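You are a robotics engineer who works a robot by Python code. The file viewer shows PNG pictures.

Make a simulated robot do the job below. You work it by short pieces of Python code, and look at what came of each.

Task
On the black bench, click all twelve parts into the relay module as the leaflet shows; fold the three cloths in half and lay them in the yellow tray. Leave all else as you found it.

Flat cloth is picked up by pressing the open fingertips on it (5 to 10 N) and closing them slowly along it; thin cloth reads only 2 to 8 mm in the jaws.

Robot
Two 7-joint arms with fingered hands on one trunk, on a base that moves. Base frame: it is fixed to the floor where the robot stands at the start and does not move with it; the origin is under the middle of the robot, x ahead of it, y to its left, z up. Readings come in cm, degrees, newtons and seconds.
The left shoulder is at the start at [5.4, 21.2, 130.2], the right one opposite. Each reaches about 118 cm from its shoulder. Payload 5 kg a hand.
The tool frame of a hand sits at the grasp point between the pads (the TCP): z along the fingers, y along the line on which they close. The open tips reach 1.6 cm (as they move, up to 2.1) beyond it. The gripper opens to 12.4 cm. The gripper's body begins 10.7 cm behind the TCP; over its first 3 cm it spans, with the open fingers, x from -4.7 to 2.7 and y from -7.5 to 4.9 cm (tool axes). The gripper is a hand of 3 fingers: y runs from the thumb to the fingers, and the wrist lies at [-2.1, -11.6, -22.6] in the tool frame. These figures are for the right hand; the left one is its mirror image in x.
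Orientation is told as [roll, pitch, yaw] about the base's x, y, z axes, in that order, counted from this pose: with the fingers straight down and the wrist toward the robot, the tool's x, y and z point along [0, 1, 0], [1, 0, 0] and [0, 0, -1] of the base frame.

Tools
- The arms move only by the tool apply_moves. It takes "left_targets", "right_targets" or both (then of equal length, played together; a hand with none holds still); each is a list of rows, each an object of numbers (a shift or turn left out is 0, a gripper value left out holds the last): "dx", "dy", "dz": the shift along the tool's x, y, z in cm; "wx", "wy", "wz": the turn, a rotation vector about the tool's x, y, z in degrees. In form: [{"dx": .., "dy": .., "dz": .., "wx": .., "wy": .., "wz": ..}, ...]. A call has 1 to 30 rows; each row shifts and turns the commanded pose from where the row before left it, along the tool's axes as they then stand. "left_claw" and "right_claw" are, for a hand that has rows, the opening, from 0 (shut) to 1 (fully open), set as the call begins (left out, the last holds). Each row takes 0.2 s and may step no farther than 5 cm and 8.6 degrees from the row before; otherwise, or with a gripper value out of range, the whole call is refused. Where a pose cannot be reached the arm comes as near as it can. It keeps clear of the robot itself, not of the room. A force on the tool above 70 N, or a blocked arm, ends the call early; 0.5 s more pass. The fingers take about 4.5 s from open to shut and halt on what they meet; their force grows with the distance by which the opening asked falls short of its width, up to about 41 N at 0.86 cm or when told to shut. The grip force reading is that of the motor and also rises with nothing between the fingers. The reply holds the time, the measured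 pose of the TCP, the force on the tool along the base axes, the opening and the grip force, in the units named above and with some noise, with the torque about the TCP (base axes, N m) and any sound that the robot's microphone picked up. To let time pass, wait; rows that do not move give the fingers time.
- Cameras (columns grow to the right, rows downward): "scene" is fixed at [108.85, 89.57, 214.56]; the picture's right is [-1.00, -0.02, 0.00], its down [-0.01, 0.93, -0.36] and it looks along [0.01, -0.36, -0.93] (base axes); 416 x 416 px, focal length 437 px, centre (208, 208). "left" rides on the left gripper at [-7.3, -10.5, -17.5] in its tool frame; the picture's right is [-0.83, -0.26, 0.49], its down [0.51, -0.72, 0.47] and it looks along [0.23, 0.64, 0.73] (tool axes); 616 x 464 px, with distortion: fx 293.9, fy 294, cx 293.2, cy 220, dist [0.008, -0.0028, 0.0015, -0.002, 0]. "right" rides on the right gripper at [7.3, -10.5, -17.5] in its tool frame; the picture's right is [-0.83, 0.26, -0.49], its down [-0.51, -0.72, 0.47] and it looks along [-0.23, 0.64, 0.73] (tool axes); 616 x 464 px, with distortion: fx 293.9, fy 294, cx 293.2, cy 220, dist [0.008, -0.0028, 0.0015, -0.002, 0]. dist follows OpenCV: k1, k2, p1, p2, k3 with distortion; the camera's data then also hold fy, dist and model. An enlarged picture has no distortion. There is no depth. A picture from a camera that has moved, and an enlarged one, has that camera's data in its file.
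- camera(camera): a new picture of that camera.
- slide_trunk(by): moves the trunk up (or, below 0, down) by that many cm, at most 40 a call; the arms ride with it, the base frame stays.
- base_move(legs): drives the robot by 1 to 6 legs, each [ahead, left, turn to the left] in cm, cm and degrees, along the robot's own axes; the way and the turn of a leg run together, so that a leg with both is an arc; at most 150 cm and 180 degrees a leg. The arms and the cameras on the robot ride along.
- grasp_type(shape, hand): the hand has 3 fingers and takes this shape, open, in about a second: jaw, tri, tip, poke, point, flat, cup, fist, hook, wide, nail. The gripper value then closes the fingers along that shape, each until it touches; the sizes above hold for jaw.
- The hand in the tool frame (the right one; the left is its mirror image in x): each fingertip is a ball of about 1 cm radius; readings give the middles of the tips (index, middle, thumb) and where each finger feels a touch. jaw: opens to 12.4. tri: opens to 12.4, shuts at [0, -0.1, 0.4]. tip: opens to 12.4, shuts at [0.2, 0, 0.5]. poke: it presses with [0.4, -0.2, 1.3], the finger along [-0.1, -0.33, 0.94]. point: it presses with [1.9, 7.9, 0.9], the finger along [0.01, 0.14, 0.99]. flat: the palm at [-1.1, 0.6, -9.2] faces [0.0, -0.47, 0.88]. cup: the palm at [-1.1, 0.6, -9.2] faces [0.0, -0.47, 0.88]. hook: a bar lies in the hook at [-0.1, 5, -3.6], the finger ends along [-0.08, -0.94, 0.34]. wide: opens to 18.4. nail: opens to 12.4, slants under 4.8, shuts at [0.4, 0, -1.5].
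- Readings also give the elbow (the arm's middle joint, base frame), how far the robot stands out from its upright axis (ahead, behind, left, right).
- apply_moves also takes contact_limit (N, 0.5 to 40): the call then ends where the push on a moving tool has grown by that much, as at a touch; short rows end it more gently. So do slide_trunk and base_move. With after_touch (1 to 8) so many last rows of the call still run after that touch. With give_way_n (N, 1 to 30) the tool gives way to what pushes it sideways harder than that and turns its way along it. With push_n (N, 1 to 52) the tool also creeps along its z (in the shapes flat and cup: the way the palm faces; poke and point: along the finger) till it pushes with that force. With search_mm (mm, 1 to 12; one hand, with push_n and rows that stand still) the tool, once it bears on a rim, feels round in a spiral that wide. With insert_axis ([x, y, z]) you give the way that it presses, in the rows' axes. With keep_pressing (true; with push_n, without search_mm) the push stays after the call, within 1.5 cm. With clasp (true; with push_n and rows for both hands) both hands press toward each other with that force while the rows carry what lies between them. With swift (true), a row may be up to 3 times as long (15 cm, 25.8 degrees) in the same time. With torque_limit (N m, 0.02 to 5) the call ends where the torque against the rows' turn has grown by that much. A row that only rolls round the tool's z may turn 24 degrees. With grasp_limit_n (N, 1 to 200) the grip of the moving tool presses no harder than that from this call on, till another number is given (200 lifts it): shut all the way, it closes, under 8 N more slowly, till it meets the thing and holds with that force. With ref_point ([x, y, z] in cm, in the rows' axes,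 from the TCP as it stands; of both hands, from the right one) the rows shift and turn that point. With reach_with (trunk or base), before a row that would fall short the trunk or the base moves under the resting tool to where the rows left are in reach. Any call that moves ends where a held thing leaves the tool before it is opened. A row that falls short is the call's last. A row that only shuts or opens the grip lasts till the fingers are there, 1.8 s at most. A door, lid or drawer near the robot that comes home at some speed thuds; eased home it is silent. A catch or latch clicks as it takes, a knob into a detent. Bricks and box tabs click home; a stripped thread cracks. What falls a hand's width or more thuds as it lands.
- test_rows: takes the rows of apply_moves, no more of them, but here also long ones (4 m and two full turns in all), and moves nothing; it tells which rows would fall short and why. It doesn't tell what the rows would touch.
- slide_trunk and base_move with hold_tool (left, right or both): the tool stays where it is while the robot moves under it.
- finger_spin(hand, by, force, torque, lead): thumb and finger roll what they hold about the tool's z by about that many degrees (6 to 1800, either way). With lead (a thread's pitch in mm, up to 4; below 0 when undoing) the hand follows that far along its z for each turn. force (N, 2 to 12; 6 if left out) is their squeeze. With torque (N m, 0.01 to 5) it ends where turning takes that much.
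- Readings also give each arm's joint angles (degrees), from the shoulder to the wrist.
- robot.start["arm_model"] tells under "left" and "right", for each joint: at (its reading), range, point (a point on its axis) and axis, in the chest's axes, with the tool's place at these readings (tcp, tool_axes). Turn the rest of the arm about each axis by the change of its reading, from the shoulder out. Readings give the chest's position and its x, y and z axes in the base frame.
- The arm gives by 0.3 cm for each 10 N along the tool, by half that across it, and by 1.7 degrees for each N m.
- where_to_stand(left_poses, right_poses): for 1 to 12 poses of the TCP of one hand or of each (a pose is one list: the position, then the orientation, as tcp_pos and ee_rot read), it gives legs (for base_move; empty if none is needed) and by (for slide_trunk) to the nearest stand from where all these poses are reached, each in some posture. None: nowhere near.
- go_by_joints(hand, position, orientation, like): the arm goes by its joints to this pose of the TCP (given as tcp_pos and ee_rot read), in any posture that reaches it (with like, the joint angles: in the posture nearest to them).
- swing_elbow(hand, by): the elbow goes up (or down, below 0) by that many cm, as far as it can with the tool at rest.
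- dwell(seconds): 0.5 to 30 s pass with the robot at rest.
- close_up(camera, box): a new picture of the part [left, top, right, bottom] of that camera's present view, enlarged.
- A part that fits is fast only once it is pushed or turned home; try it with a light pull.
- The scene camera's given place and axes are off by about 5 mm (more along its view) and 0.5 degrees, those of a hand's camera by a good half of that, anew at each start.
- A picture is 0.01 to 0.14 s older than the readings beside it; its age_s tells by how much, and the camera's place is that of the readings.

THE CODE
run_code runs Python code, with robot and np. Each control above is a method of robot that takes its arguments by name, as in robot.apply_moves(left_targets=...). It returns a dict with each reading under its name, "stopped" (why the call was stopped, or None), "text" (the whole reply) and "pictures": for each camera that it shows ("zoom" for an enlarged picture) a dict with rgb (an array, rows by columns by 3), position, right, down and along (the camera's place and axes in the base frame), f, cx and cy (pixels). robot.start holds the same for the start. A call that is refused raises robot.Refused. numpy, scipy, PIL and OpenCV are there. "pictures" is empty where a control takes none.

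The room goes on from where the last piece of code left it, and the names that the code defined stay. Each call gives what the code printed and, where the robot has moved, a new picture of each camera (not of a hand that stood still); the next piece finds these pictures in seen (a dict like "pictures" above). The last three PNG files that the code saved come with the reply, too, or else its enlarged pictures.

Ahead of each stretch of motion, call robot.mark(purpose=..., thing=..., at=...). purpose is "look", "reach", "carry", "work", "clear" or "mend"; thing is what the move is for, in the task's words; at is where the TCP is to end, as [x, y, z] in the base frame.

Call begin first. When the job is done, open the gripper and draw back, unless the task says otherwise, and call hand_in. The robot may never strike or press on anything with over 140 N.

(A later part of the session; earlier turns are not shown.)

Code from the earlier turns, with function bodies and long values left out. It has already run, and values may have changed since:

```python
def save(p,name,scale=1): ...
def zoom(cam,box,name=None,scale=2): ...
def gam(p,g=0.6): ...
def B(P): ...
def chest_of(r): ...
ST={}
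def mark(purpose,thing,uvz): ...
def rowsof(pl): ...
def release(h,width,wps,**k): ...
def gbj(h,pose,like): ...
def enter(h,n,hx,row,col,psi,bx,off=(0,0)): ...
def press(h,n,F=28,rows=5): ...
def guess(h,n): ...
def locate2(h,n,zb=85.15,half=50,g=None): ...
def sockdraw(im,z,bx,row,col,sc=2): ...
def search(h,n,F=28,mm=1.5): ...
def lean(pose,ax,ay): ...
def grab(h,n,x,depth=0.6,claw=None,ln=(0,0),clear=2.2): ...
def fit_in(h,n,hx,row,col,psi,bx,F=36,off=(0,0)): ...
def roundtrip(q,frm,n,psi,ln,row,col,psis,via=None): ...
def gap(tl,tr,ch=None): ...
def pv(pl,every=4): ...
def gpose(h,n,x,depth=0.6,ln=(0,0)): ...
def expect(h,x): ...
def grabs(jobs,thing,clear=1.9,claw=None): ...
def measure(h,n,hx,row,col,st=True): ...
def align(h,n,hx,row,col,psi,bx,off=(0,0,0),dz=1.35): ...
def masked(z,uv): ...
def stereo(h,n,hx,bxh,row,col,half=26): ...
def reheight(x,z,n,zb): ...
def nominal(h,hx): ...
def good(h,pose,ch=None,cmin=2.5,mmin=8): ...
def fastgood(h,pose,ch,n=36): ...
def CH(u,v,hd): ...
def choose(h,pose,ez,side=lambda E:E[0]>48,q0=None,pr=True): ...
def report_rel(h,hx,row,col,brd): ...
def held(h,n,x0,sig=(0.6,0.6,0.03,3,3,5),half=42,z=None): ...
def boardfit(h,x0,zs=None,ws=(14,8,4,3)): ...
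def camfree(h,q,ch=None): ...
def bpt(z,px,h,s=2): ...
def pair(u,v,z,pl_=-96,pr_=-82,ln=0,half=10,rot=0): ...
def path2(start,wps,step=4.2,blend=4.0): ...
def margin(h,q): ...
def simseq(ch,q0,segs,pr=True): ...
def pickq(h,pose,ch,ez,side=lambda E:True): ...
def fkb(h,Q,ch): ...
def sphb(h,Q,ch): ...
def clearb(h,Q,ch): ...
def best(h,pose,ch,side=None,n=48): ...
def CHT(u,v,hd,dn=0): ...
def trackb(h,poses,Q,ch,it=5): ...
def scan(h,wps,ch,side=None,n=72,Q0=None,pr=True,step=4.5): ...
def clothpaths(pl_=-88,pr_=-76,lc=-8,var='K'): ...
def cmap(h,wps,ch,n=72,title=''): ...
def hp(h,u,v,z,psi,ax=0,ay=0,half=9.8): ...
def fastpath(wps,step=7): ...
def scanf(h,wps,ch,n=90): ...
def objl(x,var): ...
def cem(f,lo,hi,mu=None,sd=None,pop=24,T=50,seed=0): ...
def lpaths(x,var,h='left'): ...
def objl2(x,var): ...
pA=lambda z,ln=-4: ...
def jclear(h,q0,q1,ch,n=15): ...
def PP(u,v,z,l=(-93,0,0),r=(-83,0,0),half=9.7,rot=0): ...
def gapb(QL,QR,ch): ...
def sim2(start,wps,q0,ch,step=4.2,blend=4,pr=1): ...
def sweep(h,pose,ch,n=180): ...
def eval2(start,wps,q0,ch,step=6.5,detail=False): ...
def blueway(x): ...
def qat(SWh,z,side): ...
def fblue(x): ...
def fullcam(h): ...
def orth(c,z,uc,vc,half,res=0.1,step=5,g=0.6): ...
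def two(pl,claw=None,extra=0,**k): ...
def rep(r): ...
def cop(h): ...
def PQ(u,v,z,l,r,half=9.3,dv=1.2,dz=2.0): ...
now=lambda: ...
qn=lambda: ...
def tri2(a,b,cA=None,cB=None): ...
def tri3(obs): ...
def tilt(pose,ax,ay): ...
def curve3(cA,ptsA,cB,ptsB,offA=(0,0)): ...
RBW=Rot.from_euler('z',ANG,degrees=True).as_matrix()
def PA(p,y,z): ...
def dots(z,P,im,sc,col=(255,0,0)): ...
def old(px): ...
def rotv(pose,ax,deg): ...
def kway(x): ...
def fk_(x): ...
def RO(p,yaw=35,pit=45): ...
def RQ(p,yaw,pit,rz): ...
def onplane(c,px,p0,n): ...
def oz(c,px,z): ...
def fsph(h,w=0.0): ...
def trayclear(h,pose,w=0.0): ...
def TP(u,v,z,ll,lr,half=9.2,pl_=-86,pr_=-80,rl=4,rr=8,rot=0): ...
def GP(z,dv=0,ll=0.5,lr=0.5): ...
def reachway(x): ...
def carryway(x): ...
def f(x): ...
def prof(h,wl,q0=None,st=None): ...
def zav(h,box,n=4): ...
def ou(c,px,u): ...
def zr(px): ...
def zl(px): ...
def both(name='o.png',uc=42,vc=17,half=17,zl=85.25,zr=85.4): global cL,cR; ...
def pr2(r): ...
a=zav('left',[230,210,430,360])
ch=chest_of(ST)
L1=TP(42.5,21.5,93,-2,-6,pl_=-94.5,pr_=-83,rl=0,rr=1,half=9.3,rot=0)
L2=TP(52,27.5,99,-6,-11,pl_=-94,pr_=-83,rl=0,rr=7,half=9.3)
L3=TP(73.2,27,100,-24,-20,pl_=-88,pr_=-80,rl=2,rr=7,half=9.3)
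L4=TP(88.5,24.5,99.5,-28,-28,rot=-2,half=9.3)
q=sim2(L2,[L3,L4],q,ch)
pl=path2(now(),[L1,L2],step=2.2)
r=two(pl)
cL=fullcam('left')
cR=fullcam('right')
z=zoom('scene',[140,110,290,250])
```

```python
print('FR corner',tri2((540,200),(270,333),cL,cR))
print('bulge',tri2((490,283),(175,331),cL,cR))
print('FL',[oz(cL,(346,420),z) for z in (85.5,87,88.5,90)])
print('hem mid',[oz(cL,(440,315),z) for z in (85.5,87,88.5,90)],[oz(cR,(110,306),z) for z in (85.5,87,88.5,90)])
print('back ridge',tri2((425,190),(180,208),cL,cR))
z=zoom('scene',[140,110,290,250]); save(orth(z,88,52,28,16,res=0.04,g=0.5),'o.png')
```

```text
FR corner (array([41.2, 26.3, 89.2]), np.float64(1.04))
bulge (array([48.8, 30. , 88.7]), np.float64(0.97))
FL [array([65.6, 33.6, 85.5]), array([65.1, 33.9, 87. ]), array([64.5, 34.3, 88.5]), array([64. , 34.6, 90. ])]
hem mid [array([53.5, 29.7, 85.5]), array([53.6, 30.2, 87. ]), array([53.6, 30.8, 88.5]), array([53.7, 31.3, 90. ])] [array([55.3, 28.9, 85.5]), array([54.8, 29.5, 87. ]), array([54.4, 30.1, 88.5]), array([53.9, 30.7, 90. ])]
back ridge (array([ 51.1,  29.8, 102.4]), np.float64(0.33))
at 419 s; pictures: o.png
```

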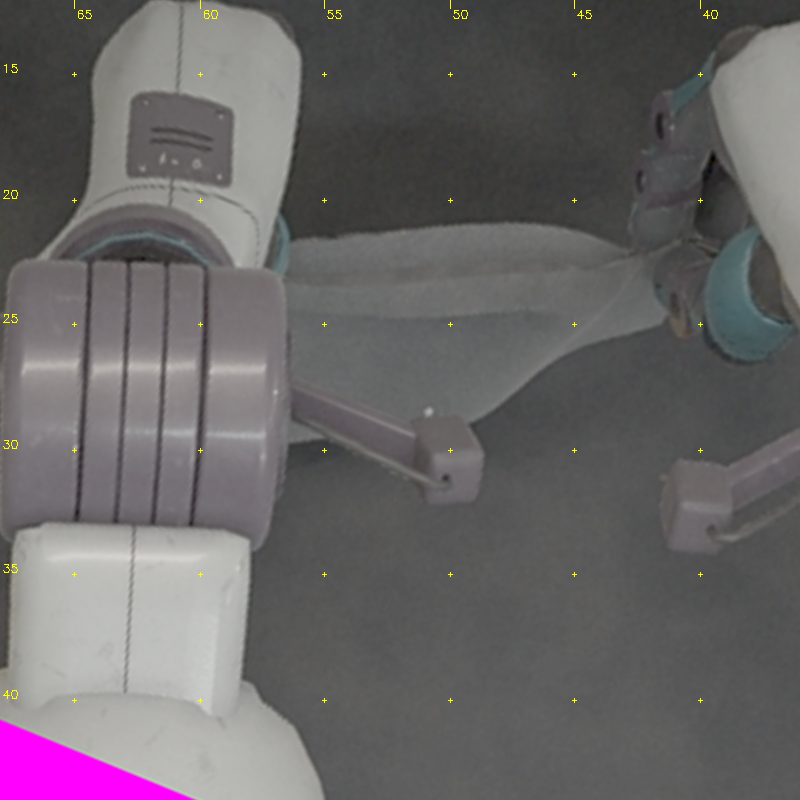

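```python
ch=chest_of(ST); st0=now(); q0=qn(); UC=87.3
def bway(x,vw=47):
    a=TP(68,38,100,x[0],x[1],pl_=x[2],pr_=x[3],rl=x[4],rr=x[5],half=9.3)
    b=TP(84,vw,98.5,x[6],x[7],pl_=x[8],pr_=x[9],rl=x[10],rr=x[11],half=9.3,rot=-1)
    c=TP(UC,vw-2,96.3,x[6],x[7],pl_=x[8],pr_=x[9],rl=x[10],rr=x[11],half=9.3,rot=-2)
    d=TP(UC,37,94.5,x[12],x[13],pl_=x[14],pr_=x[15],rl=x[16],rr=x[17],half=9.3,rot=-2)
    e=TP(UC,32,91.8,(x[12]+x[18])/2,(x[13]+x[19])/2,pl_=x[14],pr_=x[15],rl=x[16],rr=x[17],half=9.3,rot=-2)
    f_=TP(UC,27.8,88.3,x[18],x[19],pl_=x[14],pr_=x[15],rl=x[16],rr=x[17],half=9.3,rot=-2)
    return [a,b,c,d,e,f_]
lo=np.array([-15,-15,-95,-85,-5,0, -15,-15,-92,-85,-5,0, -12,-12,-92,-85,0,0, -10,-10.]); hi=np.array([15,15,-80,-70,10,15, 25,25,-72,-68,14,18, 12,12,-78,-72,10,15, 5,8.])
def f(x):
    s,q=eval2(st0,bway(x),q0,ch); s=s.copy(); s[4]+=0.5
    return np.minimum(s,5).sum()*0.2+s.min(),s
x,n=cem(f,lo,hi,T=45); print(n,np.round(x,1),np.round(f(x)[1],1)); xb=x
q=sim2(st0,bway(x),q0,ch)
```

```text
1704 [-12.3  15.  -87.3 -72.2  -5.   13.4 -15.   11.4 -79.5 -75.   -5.    9.2 -12.    5.4 -90.6 -83.3   9.1  12.9  -7.7  -4.6] [0.1 9.  6.5 6.8 7.1]
  left  clear 0.1 ('fore', 'lampH') @8/17 marg 36 j4 @16 q4 38..97 end [ 62  21 -29  38  64 -50 -56] [ 67  75 114]
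  right clear 6.5 ('palm', 'tray') @16/17 marg 13 j6 @0 q4 60..121 end [ 63  -1 -69  60   8 -78  98] [ 26  41 112]
  gap (np.float64(3.5), 'cam', 'cam', 16)
at 419 s; pictures: none, as the robot has not moved
```

```python
lo=np.array([-25,-15,-100,-85,-10,0, -30,-15,-100,-85,-10,0, -25,-12,-95,-85,-5,0, -12,-10.]); hi=np.array([10,15,-75,-70,10,15, 15,25,-65,-68,14,18, 8,12,-75,-72,10,15, 5,8.])
for vw in (45,43):
    def f(x):
        s,q=eval2(st0,bway(x,vw),q0,ch); s=s.copy(); s[4]+=0.5
        return np.minimum(s,5).sum()*0.2+s.min(),s
    x,n=cem(f,lo,hi,mu=xb,T=28); print(vw,n,np.round(x,1),np.round(f(x)[1],1))
    q=sim2(st0,bway(x,vw),q0,ch)
    if vw==45: x45=x
    else: x43=x
prof('left',[w['left'] for w in bway(x45,45)])
```

```text
45 1200 [-25.   12.3 -77.  -80.3 -10.   10.3 -30.   -1.4 -65.  -74.1 -10.   10.9 -25.   -4.3 -84.7 -79.6   9.8  12.7 -10.8  -3.6] [ 4.3 12.7  6.5  5.9  7.1]
  left  clear 4.3 ('fore', 'lampH') @8/18 marg 43 j4 @17 q4 45..101 end [ 59  24 -33  45  64 -44 -46] [ 68  78 113]
  right clear 6.5 ('palm', 'tray') @17/18 marg 11 j6 @3 q4 61..121 end [ 63   0 -68  61   9 -76  94] [ 25  41 112]
  gap (np.float64(3.4), 'cam', 'cam', 17)
43 1080 [-25.   12.2 -76.6 -77.4 -10.   10.3 -30.    8.2 -65.  -74.2 -10.   13.1 -25.    6.4 -80.5 -77.6   9.9  13.4  -8.5   0.1] [ 4.7 13.6  6.5  6.5  6.8]
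  left  clear 4.8 ('fore', 'lampH') @8/17 marg 43 j4 @4 q4 46..101 end [ 59  24 -33  46  56 -45 -36] [ 67  78 113]
  right clear 6.5 ('palm', 'tray') @16/17 marg 12 j6 @2 q4 61..121 end [ 62   0 -66  61  13 -74  89] [ 25  40 112]
  gap (np.float64(3.1), 'cam', 'cam', 16)
[62 28 99] [ 45  25 -35  97  45 -69  -2] 6.8 ('palm', 'shelf') [ 63  84 105]
[65 30 99] [ 43  27 -33  99  46 -67  -1] 6.9 ('elbow', 'counter') [ 64  86 104]
[68 32 99] [ 39  30 -28 100  47 -62  -1] 6.2 ('elbow', 'counter') [ 64  90 103]
[ 71  34 100] [ 35  32 -24 101  48 -57   0] 5.7 ('elbow', 'counter') [ 64  93 103]
[ 75  36 100] [ 32  34 -20 101  50 -52   0] 5.3 ('elbow', 'counter') [ 64  96 103]
[ 78  38 100] [ 29  36 -17 101  52 -48   0] 5.2 ('elbow', 'counter') [ 63  99 102]
[ 82  40 100] [ 28  37 -14  99  53 -45  -1] 5.2 ('fore', 'lampH') [ 63 100 103]
[86 42 99] [ 27  38 -12  96  55 -43  -3] 4.5 ('fore', 'lampH') [ 64 101 103]
[89 43 99] [ 27  39 -11  94  56 -40  -4] 4.3 ('fore', 'lampH') [ 64 102 104]
[93 44 98] [ 28  39 -10  89  59 -38  -8] 4.8 ('fore', 'lampH') [ 65 102 104]
[96 42 96] [ 32  39 -13  81  66 -36 -18] 5.8 ('wrist', 'lampA2') [ 66  99 105]
[97 41 96] [ 36  38 -17  77  71 -37 -29] 5.8 ('fore', 'lampH') [ 67  97 106]
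[97 39 95] [ 39  38 -19  74  74 -38 -37] 5.7 ('fore', 'lampH') [ 68  95 107]
[97 37 95] [ 42  37 -22  70  75 -41 -46] 5.6 ('fore', 'lampH') [ 68  93 108]
[97 34 93] [ 48  33 -26  64  72 -43 -48] 6.0 ('elbow', 'lampH') [ 69  89 109]
[97 31 91] [ 53  29 -30  56  67 -44 -46] 5.0 ('elbow', 'lampH') [ 68  84 110]
[97 29 89] [ 57  26 -32  49  65 -44 -46] 5.2 ('elbow', 'lampH') [ 68  80 112]
[97 27 88] [ 59  24 -33  45  64 -44 -46] 5.7 ('elbow', 'lampH') [ 68  78 113]
at 419 s; pictures: none, as the robot has not moved
```

```python
def bway(x):
    o1=dict(pl_=x[6],pr_=x[7],rl=x[8],rr=x[9],half=9.25); o2=dict(pl_=x[12],pr_=x[13],rl=x[14],rr=x[15],half=9.25,rot=-2)
    a=TP(68,34,100,x[0],x[1],pl_=x[2],pr_=x[3],rl=x[16],rr=x[17],half=9.25)
    b=TP(84,39,99.7,x[4],x[5],rot=-1,**o1); c=TP(UC,39.5,96.9,x[4],x[5],rot=-2,**o1)
    m=lambda t,i,j:x[i]*(1-t)+x[j]*t
    rest=[TP(UC,v,z,m(t,4,10),m(t,5,11),pl_=m(t,6,12),pr_=m(t,7,13),rl=m(t,8,14),rr=m(t,9,15),half=9.25,rot=-2) for v,z,t in ((36,95.7,.3),(31.5,93.8,.6),(27.5,91,.85),(24.7,88,1))]
    return [a,b,c]+rest
lo=np.array([-22,-12,-94,-85, -24,-12,-92,-85,-3,4, -14,-12,-92,-85,-2,4, -3,3.]); hi=np.array([-5,5,-80,-75, -5,5,-76,-75,6,13, -4,0,-80,-75,6,13, 5,12.])
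ref=np.array([-10,-8,-90,-82,-10,-5,-88,-82,0,8,-8,-5,-88,-82,1,8,0,8.])
def f(x):
    s,q=eval2(st0,bway(x),q0,ch); s=s.copy(); s[4]+=0.5
    return np.minimum(s,4.5).sum()*0.2+min(s.min(),4.5)-0.002*((x-ref)**2).sum()/4,s
x,n=cem(f,lo,hi,T=40); print(n,np.round(x,1),np.round(f(x)[1],1)); xb=x
q=sim2(st0,bway(x),q0,ch)
```

```text
1584 [-10.4  -7.9 -92.1 -81.5 -24.   -5.8 -76.  -81.5  -3.    8.6 -11.2  -3.  -83.8 -80.8   5.    8.6  -3.    6.7] [2.9 4.8 6.4 4.6 6.1]
  left  clear 3.0 ('fore', 'lampH') @7/15 marg 28 j4 @14 q4 30..96 end [ 64  18 -27  30  66 -45 -54] [ 66  72 116]
  right clear 6.4 ('palm', 'tray') @14/15 marg 8 j6 @4 q4 53..120 end [ 64  -3 -66  53  10 -76  89] [ 27  41 113]
  gap (np.float64(2.4), 'cam', 'cam', 14)
at 419 s; pictures: none, as the robot has not moved
```

```python
UC=87.0
wp=bway(xb)
for k in (1,2):
    for h in wp[k]: wp[k][h]=(wp[k][h][0]+RBW@np.array([0,-0.8,0]),wp[k][h][1])
q=sim2(st0,wp[:3],q0,ch,step=3.2,blend=3)
pl=path2(now(),wp[:3],step=3.2,blend=3)
print(len(pl['left']),robot.test_rows(**rowsof(pl))['text'].split('\n')[0])
dd=np.array([np.linalg.norm(a[0]-b[0]) for a,b in zip(pl['left'],pl['right'])]); print(np.round(dd,1))
```

```text
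left  clear 3.1 ('fore', 'lampH') @9/14 marg 45 j6 @0 q4 72..96 end [ 42  35 -16  72  69 -47 -32] [ 68  93 107]
  right clear 6.7 ('palm', 'shelf') @0/14 marg 8 j6 @5 q4 73..121 end [ 63  -5 -68  73   6 -97  95] [ 28  43 112]
  gap (np.float64(3.2), 'cam', 'cam', 10)
14 every row is in reach
[18.6 18.6 18.6 18.6 18.5 18.5 18.5 18.5 18.5 18.5 18.5 18.5 18.5 18.5]
at 419 s; pictures: scene
```

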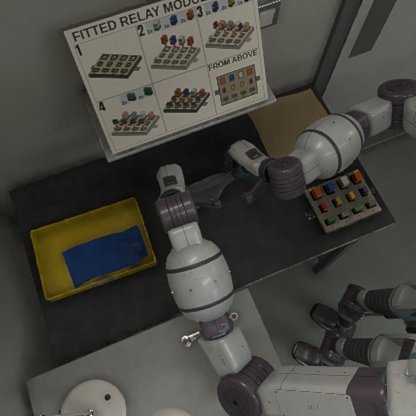

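```python
mark('carry','grey cloth',(96.2,24.4,88))
r=two(pl)
cL=fullcam('left'); cR=fullcam('right')
save(gam(cL['rgb'],0.5),'l.png',2); save(gam(cR['rgb'],0.45),'r.png',2)
z=zoom('scene',[20,180,190,330]); save(gam(z,0.5),'z.png',2)
```

```text
t 422.7 stopped None []
  left  [96.22 38.6  96.94] F [-0.7, 0.3, -0.7] T [-0.08, -0.11, 0.1] w 0.21 g 12.9 el [ 68.  93. 107.] [ 41  36 -16  73  69 -46 -31] (4.2, 'fore', 'lampH')
        tips [[-0.81, 0.87, 0.48], [1.47, 0.79, 0.29], [0.12, -0.76, 0.22]] touch None
  right [77.83 38.6  96.99] F [-0.4, 0.2, -0.2] T [-0.02, -0.06, 0.01] w 0.66 g 12.8 el [ 28.  41. 114.] [ 66  -3 -73  73  11 -96  99] (12.5, 'elbow', 'shelf')
        tips [[0.95, 0.9, 0.35], [-1.52, 0.88, 0.3], [0.15, -1.19, 0.17]] touch None
at 423 s; pictures: scene, right, left, l.png, r.png, z.png
```

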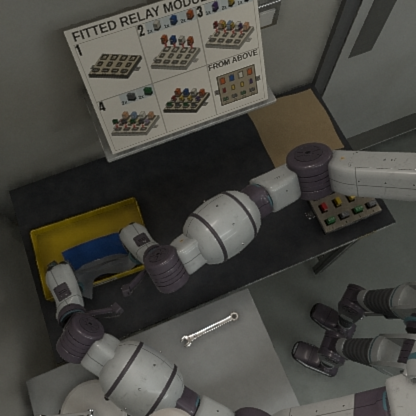

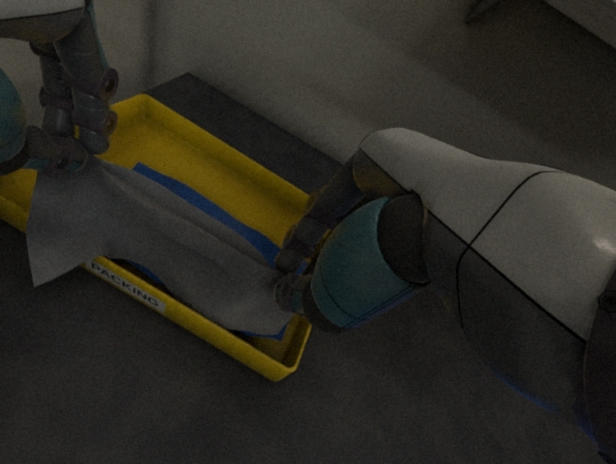

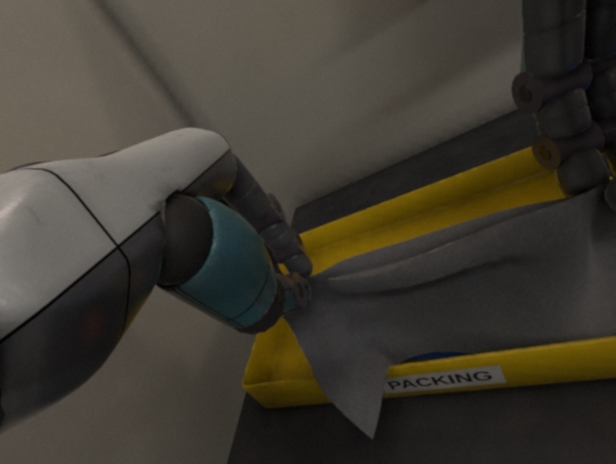

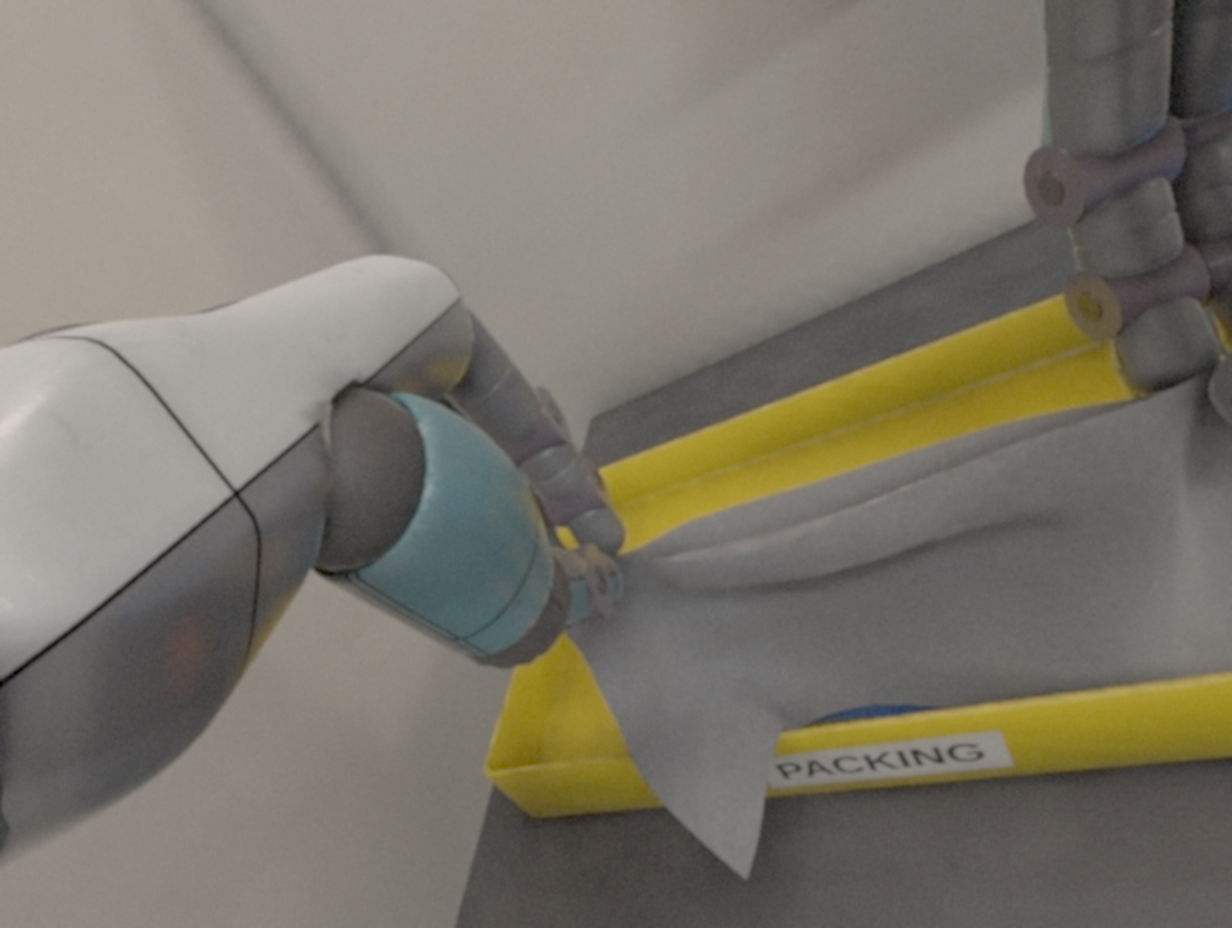

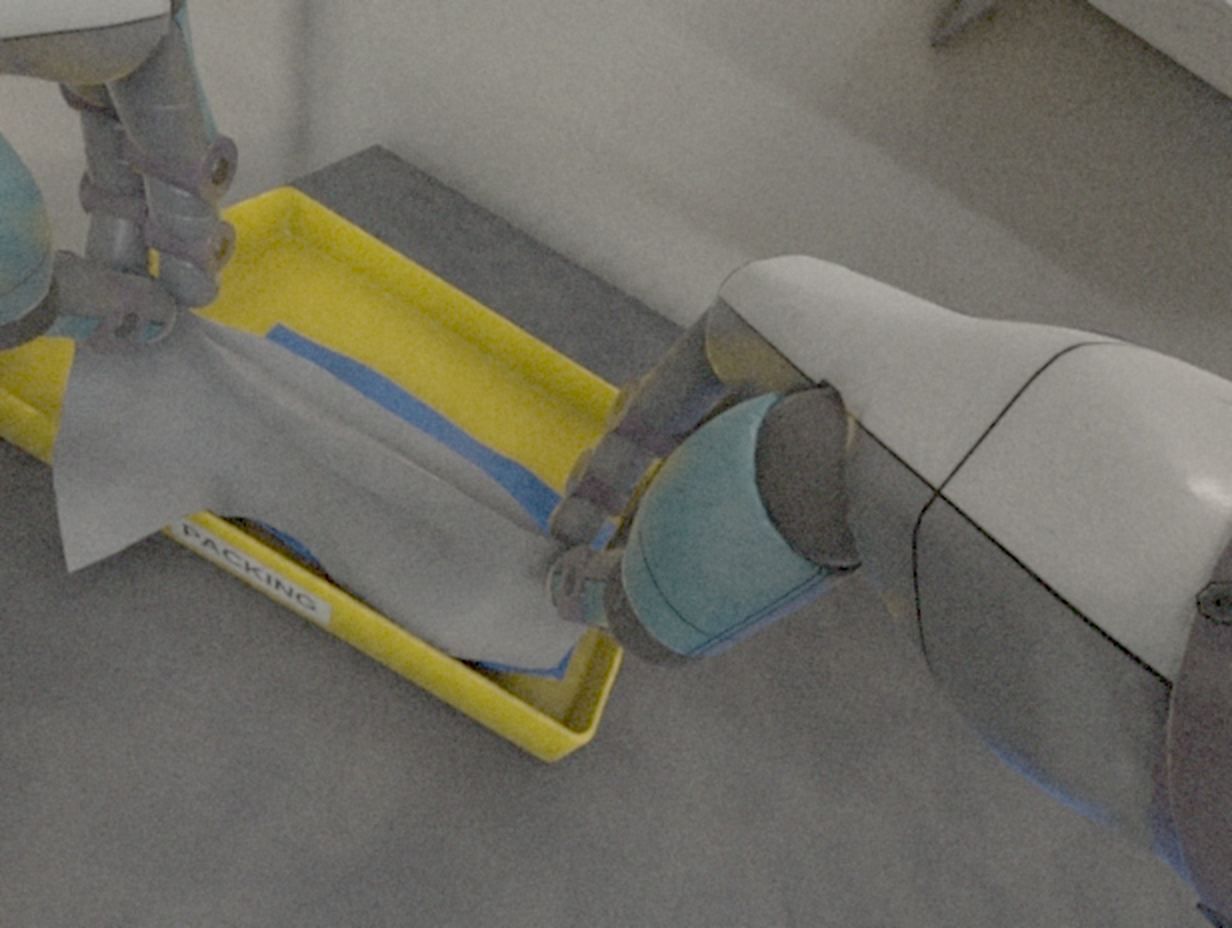

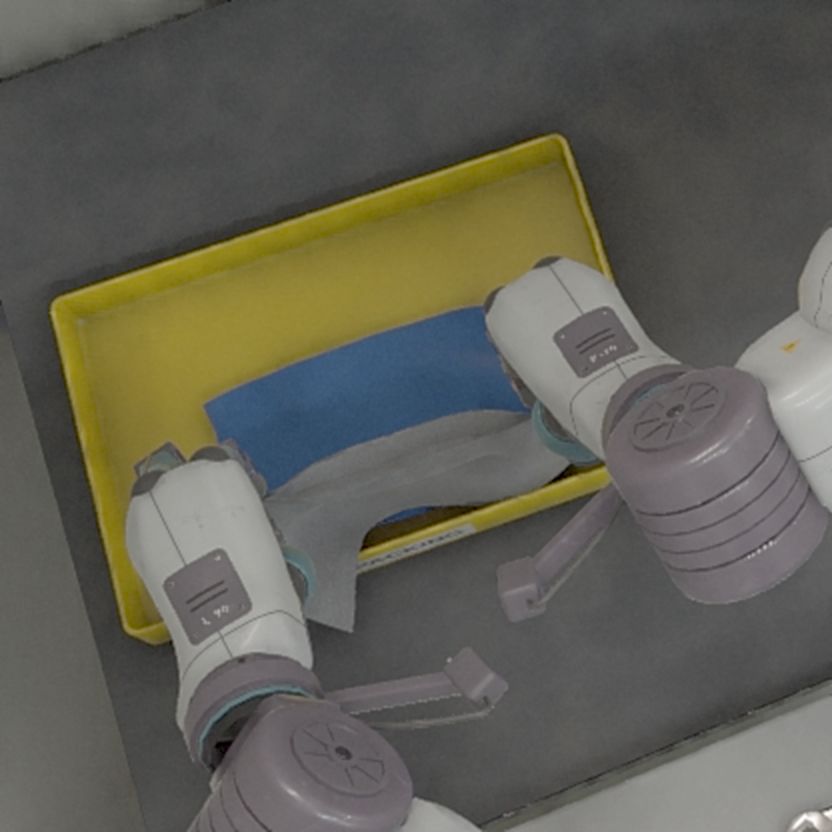

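```python
rest=wp[3:]
q=sim2(now(),rest,qn(),chest_of(ST),step=1.8,blend=2)
pl=path2(now(),rest[:-1],step=1.8,blend=2)
r=two(pl)
cL=fullcam('left'); cR=fullcam('right')
save(gam(cL['rgb'],0.5),'l.png',2); save(gam(cR['rgb'],0.45),'r.png',2)
z=zoom('scene',[20,180,170,310]); save(orth(z,86.3,89,30,18,res=0.04,g=0.5),'o.png')
```

```text
left  clear 4.7 ('fore', 'lampH') @0/12 marg 29 j4 @11 q4 31..72 end [ 64  18 -27  31  65 -45 -53] [ 66  72 115]
  right clear 6.4 ('palm', 'tray') @11/12 marg 20 j6 @0 q4 54..72 end [ 66  -2 -71  54  14 -75  92] [ 27  40 115]
  gap (np.float64(2.4), 'cam', 'cam', 11)
t 425.7 stopped None []
  left  [96.18 27.1  90.93] F [-0.5, 0.6, -0.8] T [-0.15, -0.09, 0.03] w 0.21 g 12.9 el [ 67.  78. 112.] [ 59  23 -26  46  64 -49 -45] (4.2, 'elbow', 'lampH')
        tips [[-0.81, 0.87, 0.48], [1.47, 0.79, 0.29], [0.12, -0.76, 0.22]] touch None
  right [77.72 27.22 91.07] F [0.0, 0.0, -0.1] T [-0.03, -0.03, 0.0] w 0.66 g 12.8 el [ 27.  38. 117.] [ 71   0 -78  60  20 -80  97] (9.3, 'elbow', 'shelf')
        tips [[0.95, 0.9, 0.35], [-1.52, 0.88, 0.3], [0.15, -1.19, 0.17]] touch None
at 426 s; pictures: scene, right, left, l.png, r.png, o.png
```

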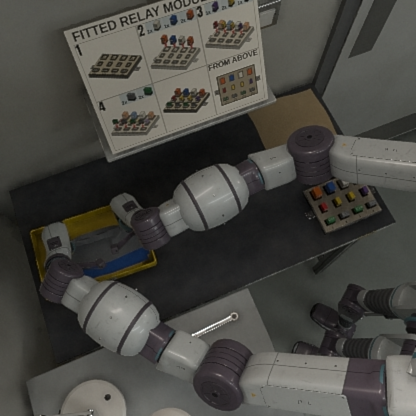

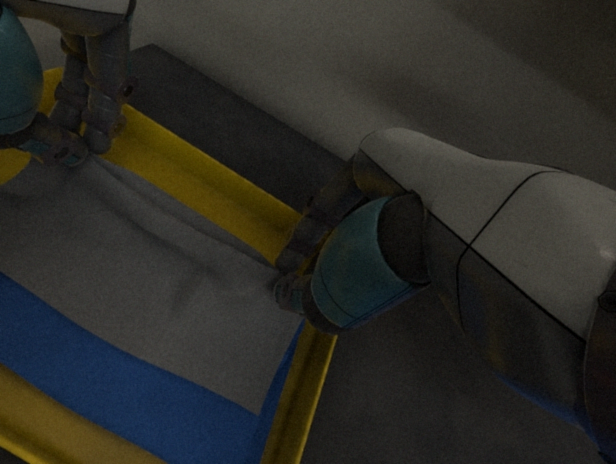

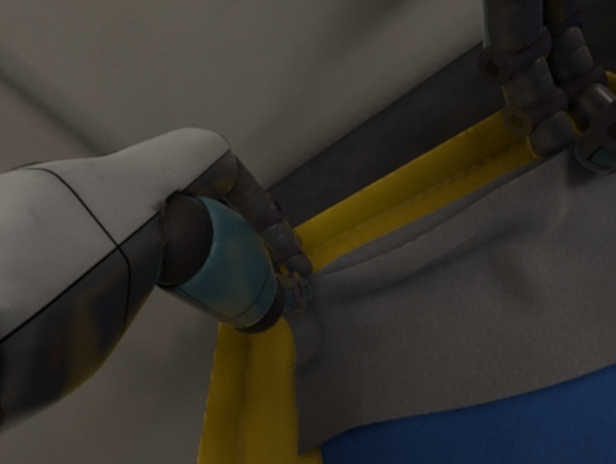

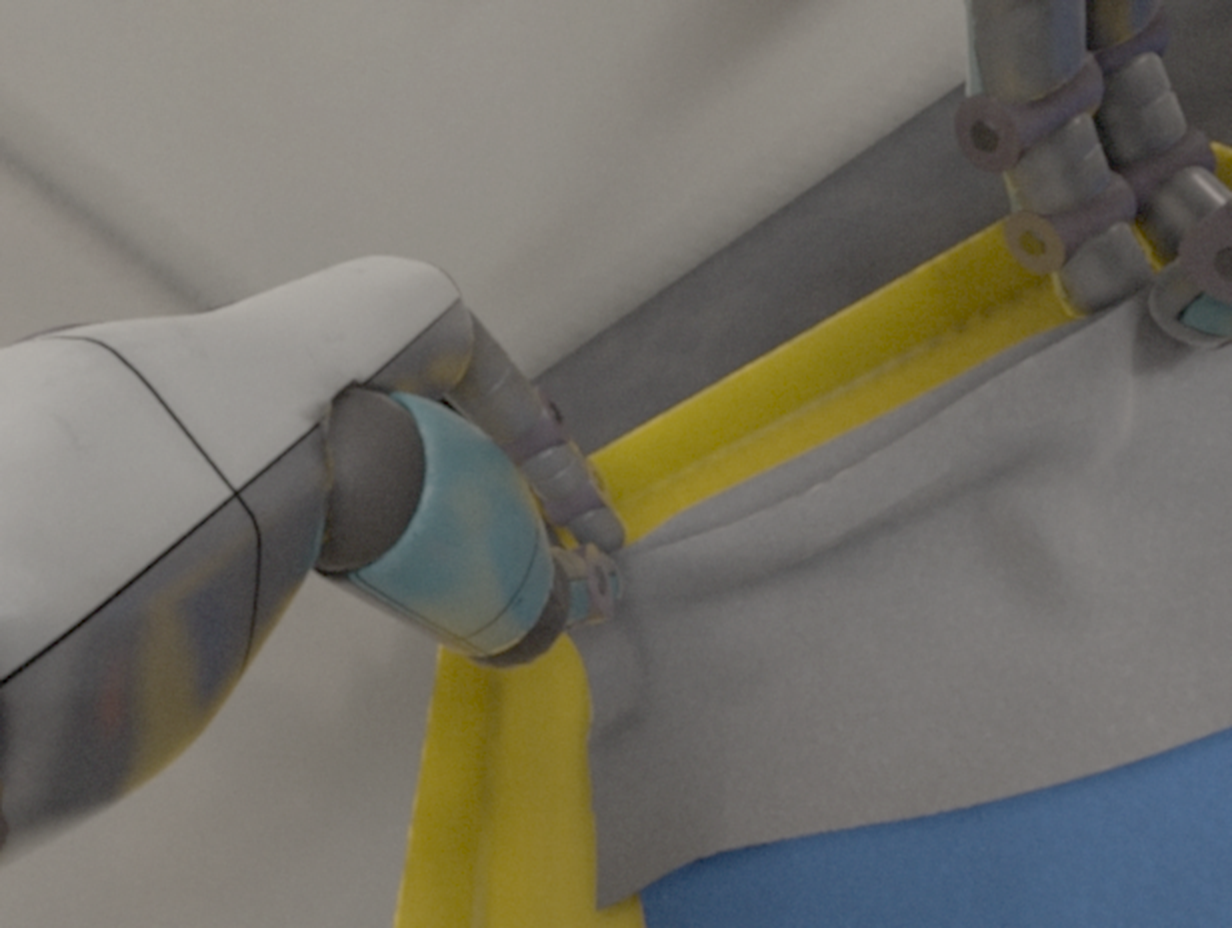

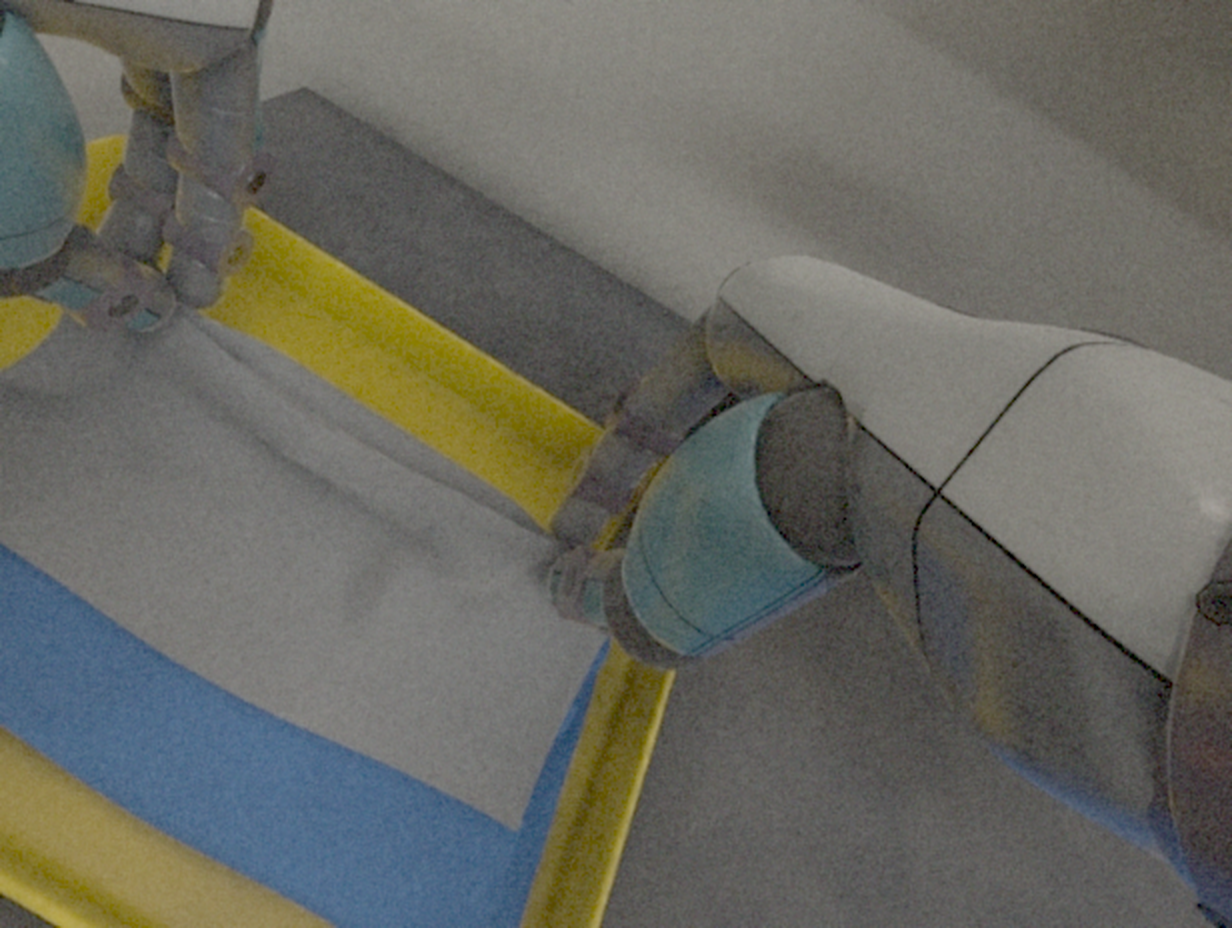

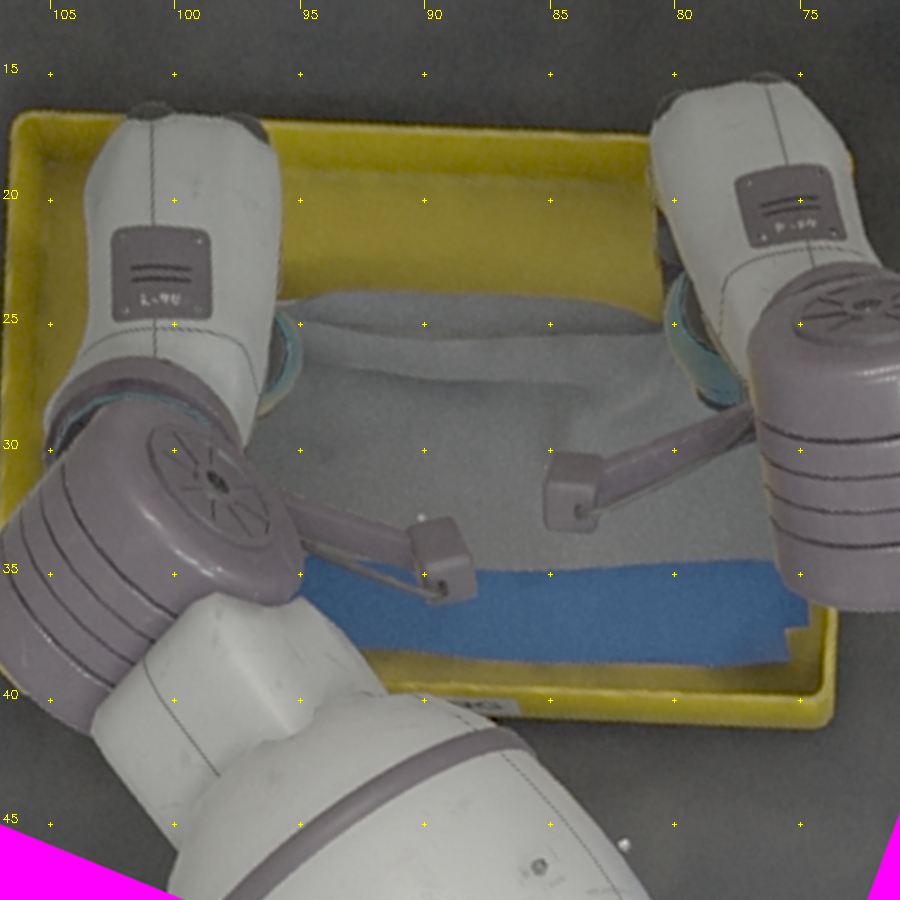

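```python
def trayclear(h,pose,w=0.0):
    P=B(pose[0]+fsph(h,w)@pose[1].T); dv=-0.45 if h=='right' else 0; top=88.8+(0.15 if h=='right' else 0)
    a=np.radians(2.3); c=np.array([89.3,30.35+dv]); d=P[:,:2]-c
    P=np.c_[d[:,0]*np.cos(a)-d[:,1]*np.sin(a),d[:,0]*np.sin(a)+d[:,1]*np.cos(a),P[:,2]]
    bx=[((-16.5,10.4,85),(16.5,11,top)),((-16.5,-11,85),(16.5,-10.4,top)),((-16.5,-11,85),(-15.9,11,top)),((15.9,-11,85),(16.5,11,top))]
    d=min(np.linalg.norm(np.maximum(0,np.maximum(np.array(lo)-P,P-np.array(hi))),axis=1).min() for lo,hi in bx)-1.05
    return float(round(d,2)),float(round(P[:,2].min()-1.0-85.55,2))
x=xb
def TQ(v,z,ll=x[10],lr=x[11],half=9.25,uc=UC): return TP(uc,v,z,ll,lr,pl_=x[12],pr_=x[13],rl=x[14],rr=x[15],half=half,rot=-2)
for v,z in ((24.7,88),(24.2,88),(24.7,87.6),(24.2,88.5)):
    g=TQ(v,z); print(v,z,[(trayclear(h,g[h]),trayclear(h,g[h],2.0)[0]) for h in g])
print(np.round(cL['position'],1))
a=zoom('right',[180,300,340,420]); save(gam(a,0.45),'r.png',2)
a=zoom('left',[240,330,420,464]); save(gam(a,0.45),'l.png',2)
```

```text
24.7 88 [((1.87, 0.94), 1.23), ((0.87, 0.91), 0.16)]
24.2 88 [((1.41, 0.94), 0.82), ((0.4, 0.91), -0.23)]
24.7 87.6 [((1.73, 0.54), 1.06), ((0.66, 0.51), 0.02)]
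24.2 88.5 [((1.66, 1.44), 1.05), ((0.66, 1.41), 0.12)]
[136.6  63.7 104.9]
at 426 s; pictures: r.png, l.png
```

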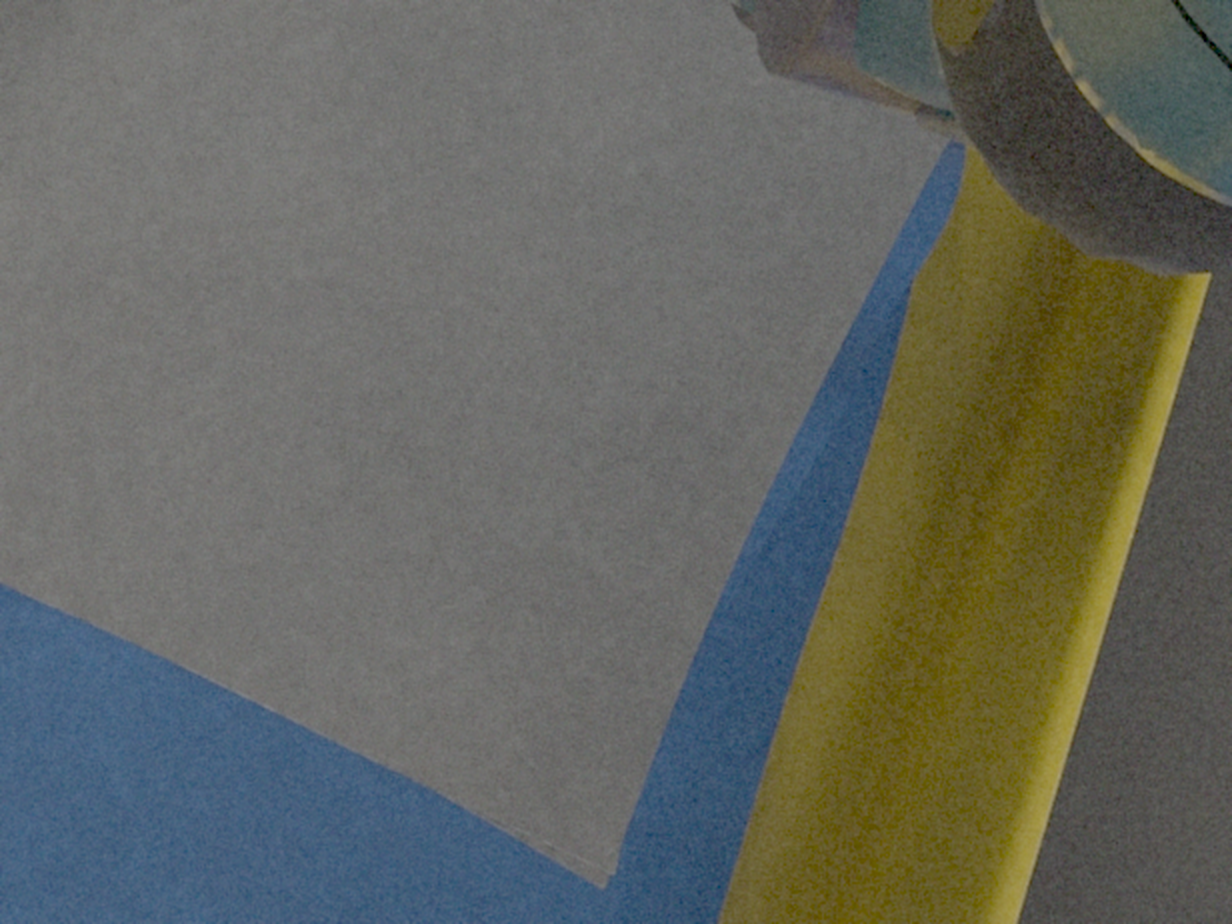

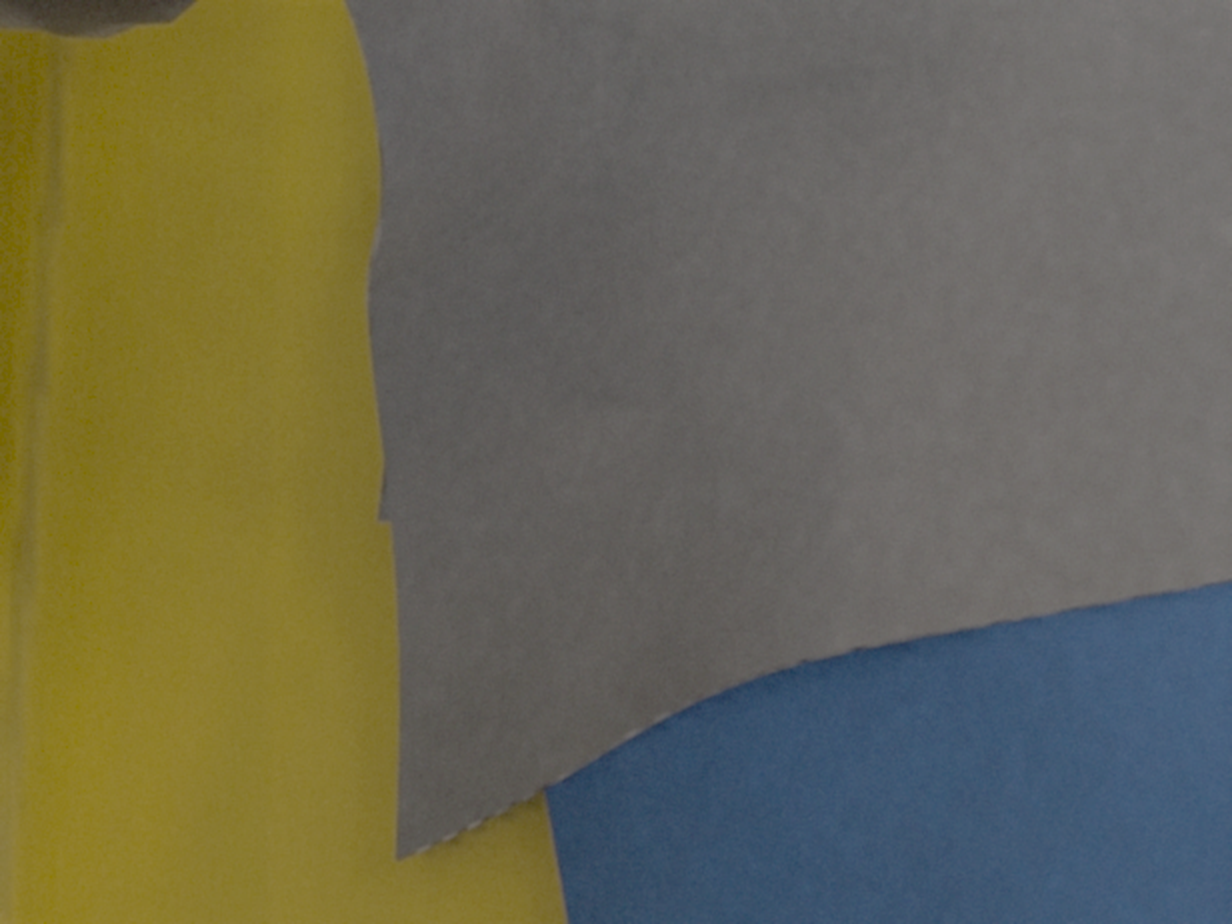

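```python
k=180/1232
print([oz(cL,(240+a*k,330+b*k),86.0) for a,b in ((380,520),(398,860))])
g=TQ(25.0,87.7); g['left']=(g['left'][0]+RBW@np.array([0,0.2,0]),g['left'][1])
pl=path2(now(),[g],step=1.3); r=two(pl)
cL=fullcam('left'); cR=fullcam('right')
save(gam(cL['rgb'],0.5),'l.png',2); save(gam(cR['rgb'],0.45),'r.png',2)
```

```text
[array([99.8, 33.2, 86. ]), array([99.8, 35.9, 86. ])]
t 427.4 stopped None []
  left  [96.21 24.91 87.75] F [-0.5, 0.4, -0.8] T [-0.11, -0.11, 0.05] w 0.21 g 13.1 el [ 66.  73. 114.] [ 63  18 -27  34  64 -46 -51] (5.6, 'elbow', 'lampH')
        tips [[-0.81, 0.87, 0.48], [1.47, 0.79, 0.29], [0.12, -0.76, 0.22]] touch None
  right [77.77 24.99 87.82] F [0.1, 0.2, 0.2] T [-0.02, 0.01, -0.02] w 0.66 g 13.0 el [ 27.  39. 116.] [ 69  -1 -78  54  20 -75  96] (6.1, 'palm', 'tray')
        tips [[0.95, 0.9, 0.35], [-1.52, 0.88, 0.3], [0.15, -1.19, 0.17]] touch None
at 428 s; pictures: scene, right, left, l.png, r.png
```

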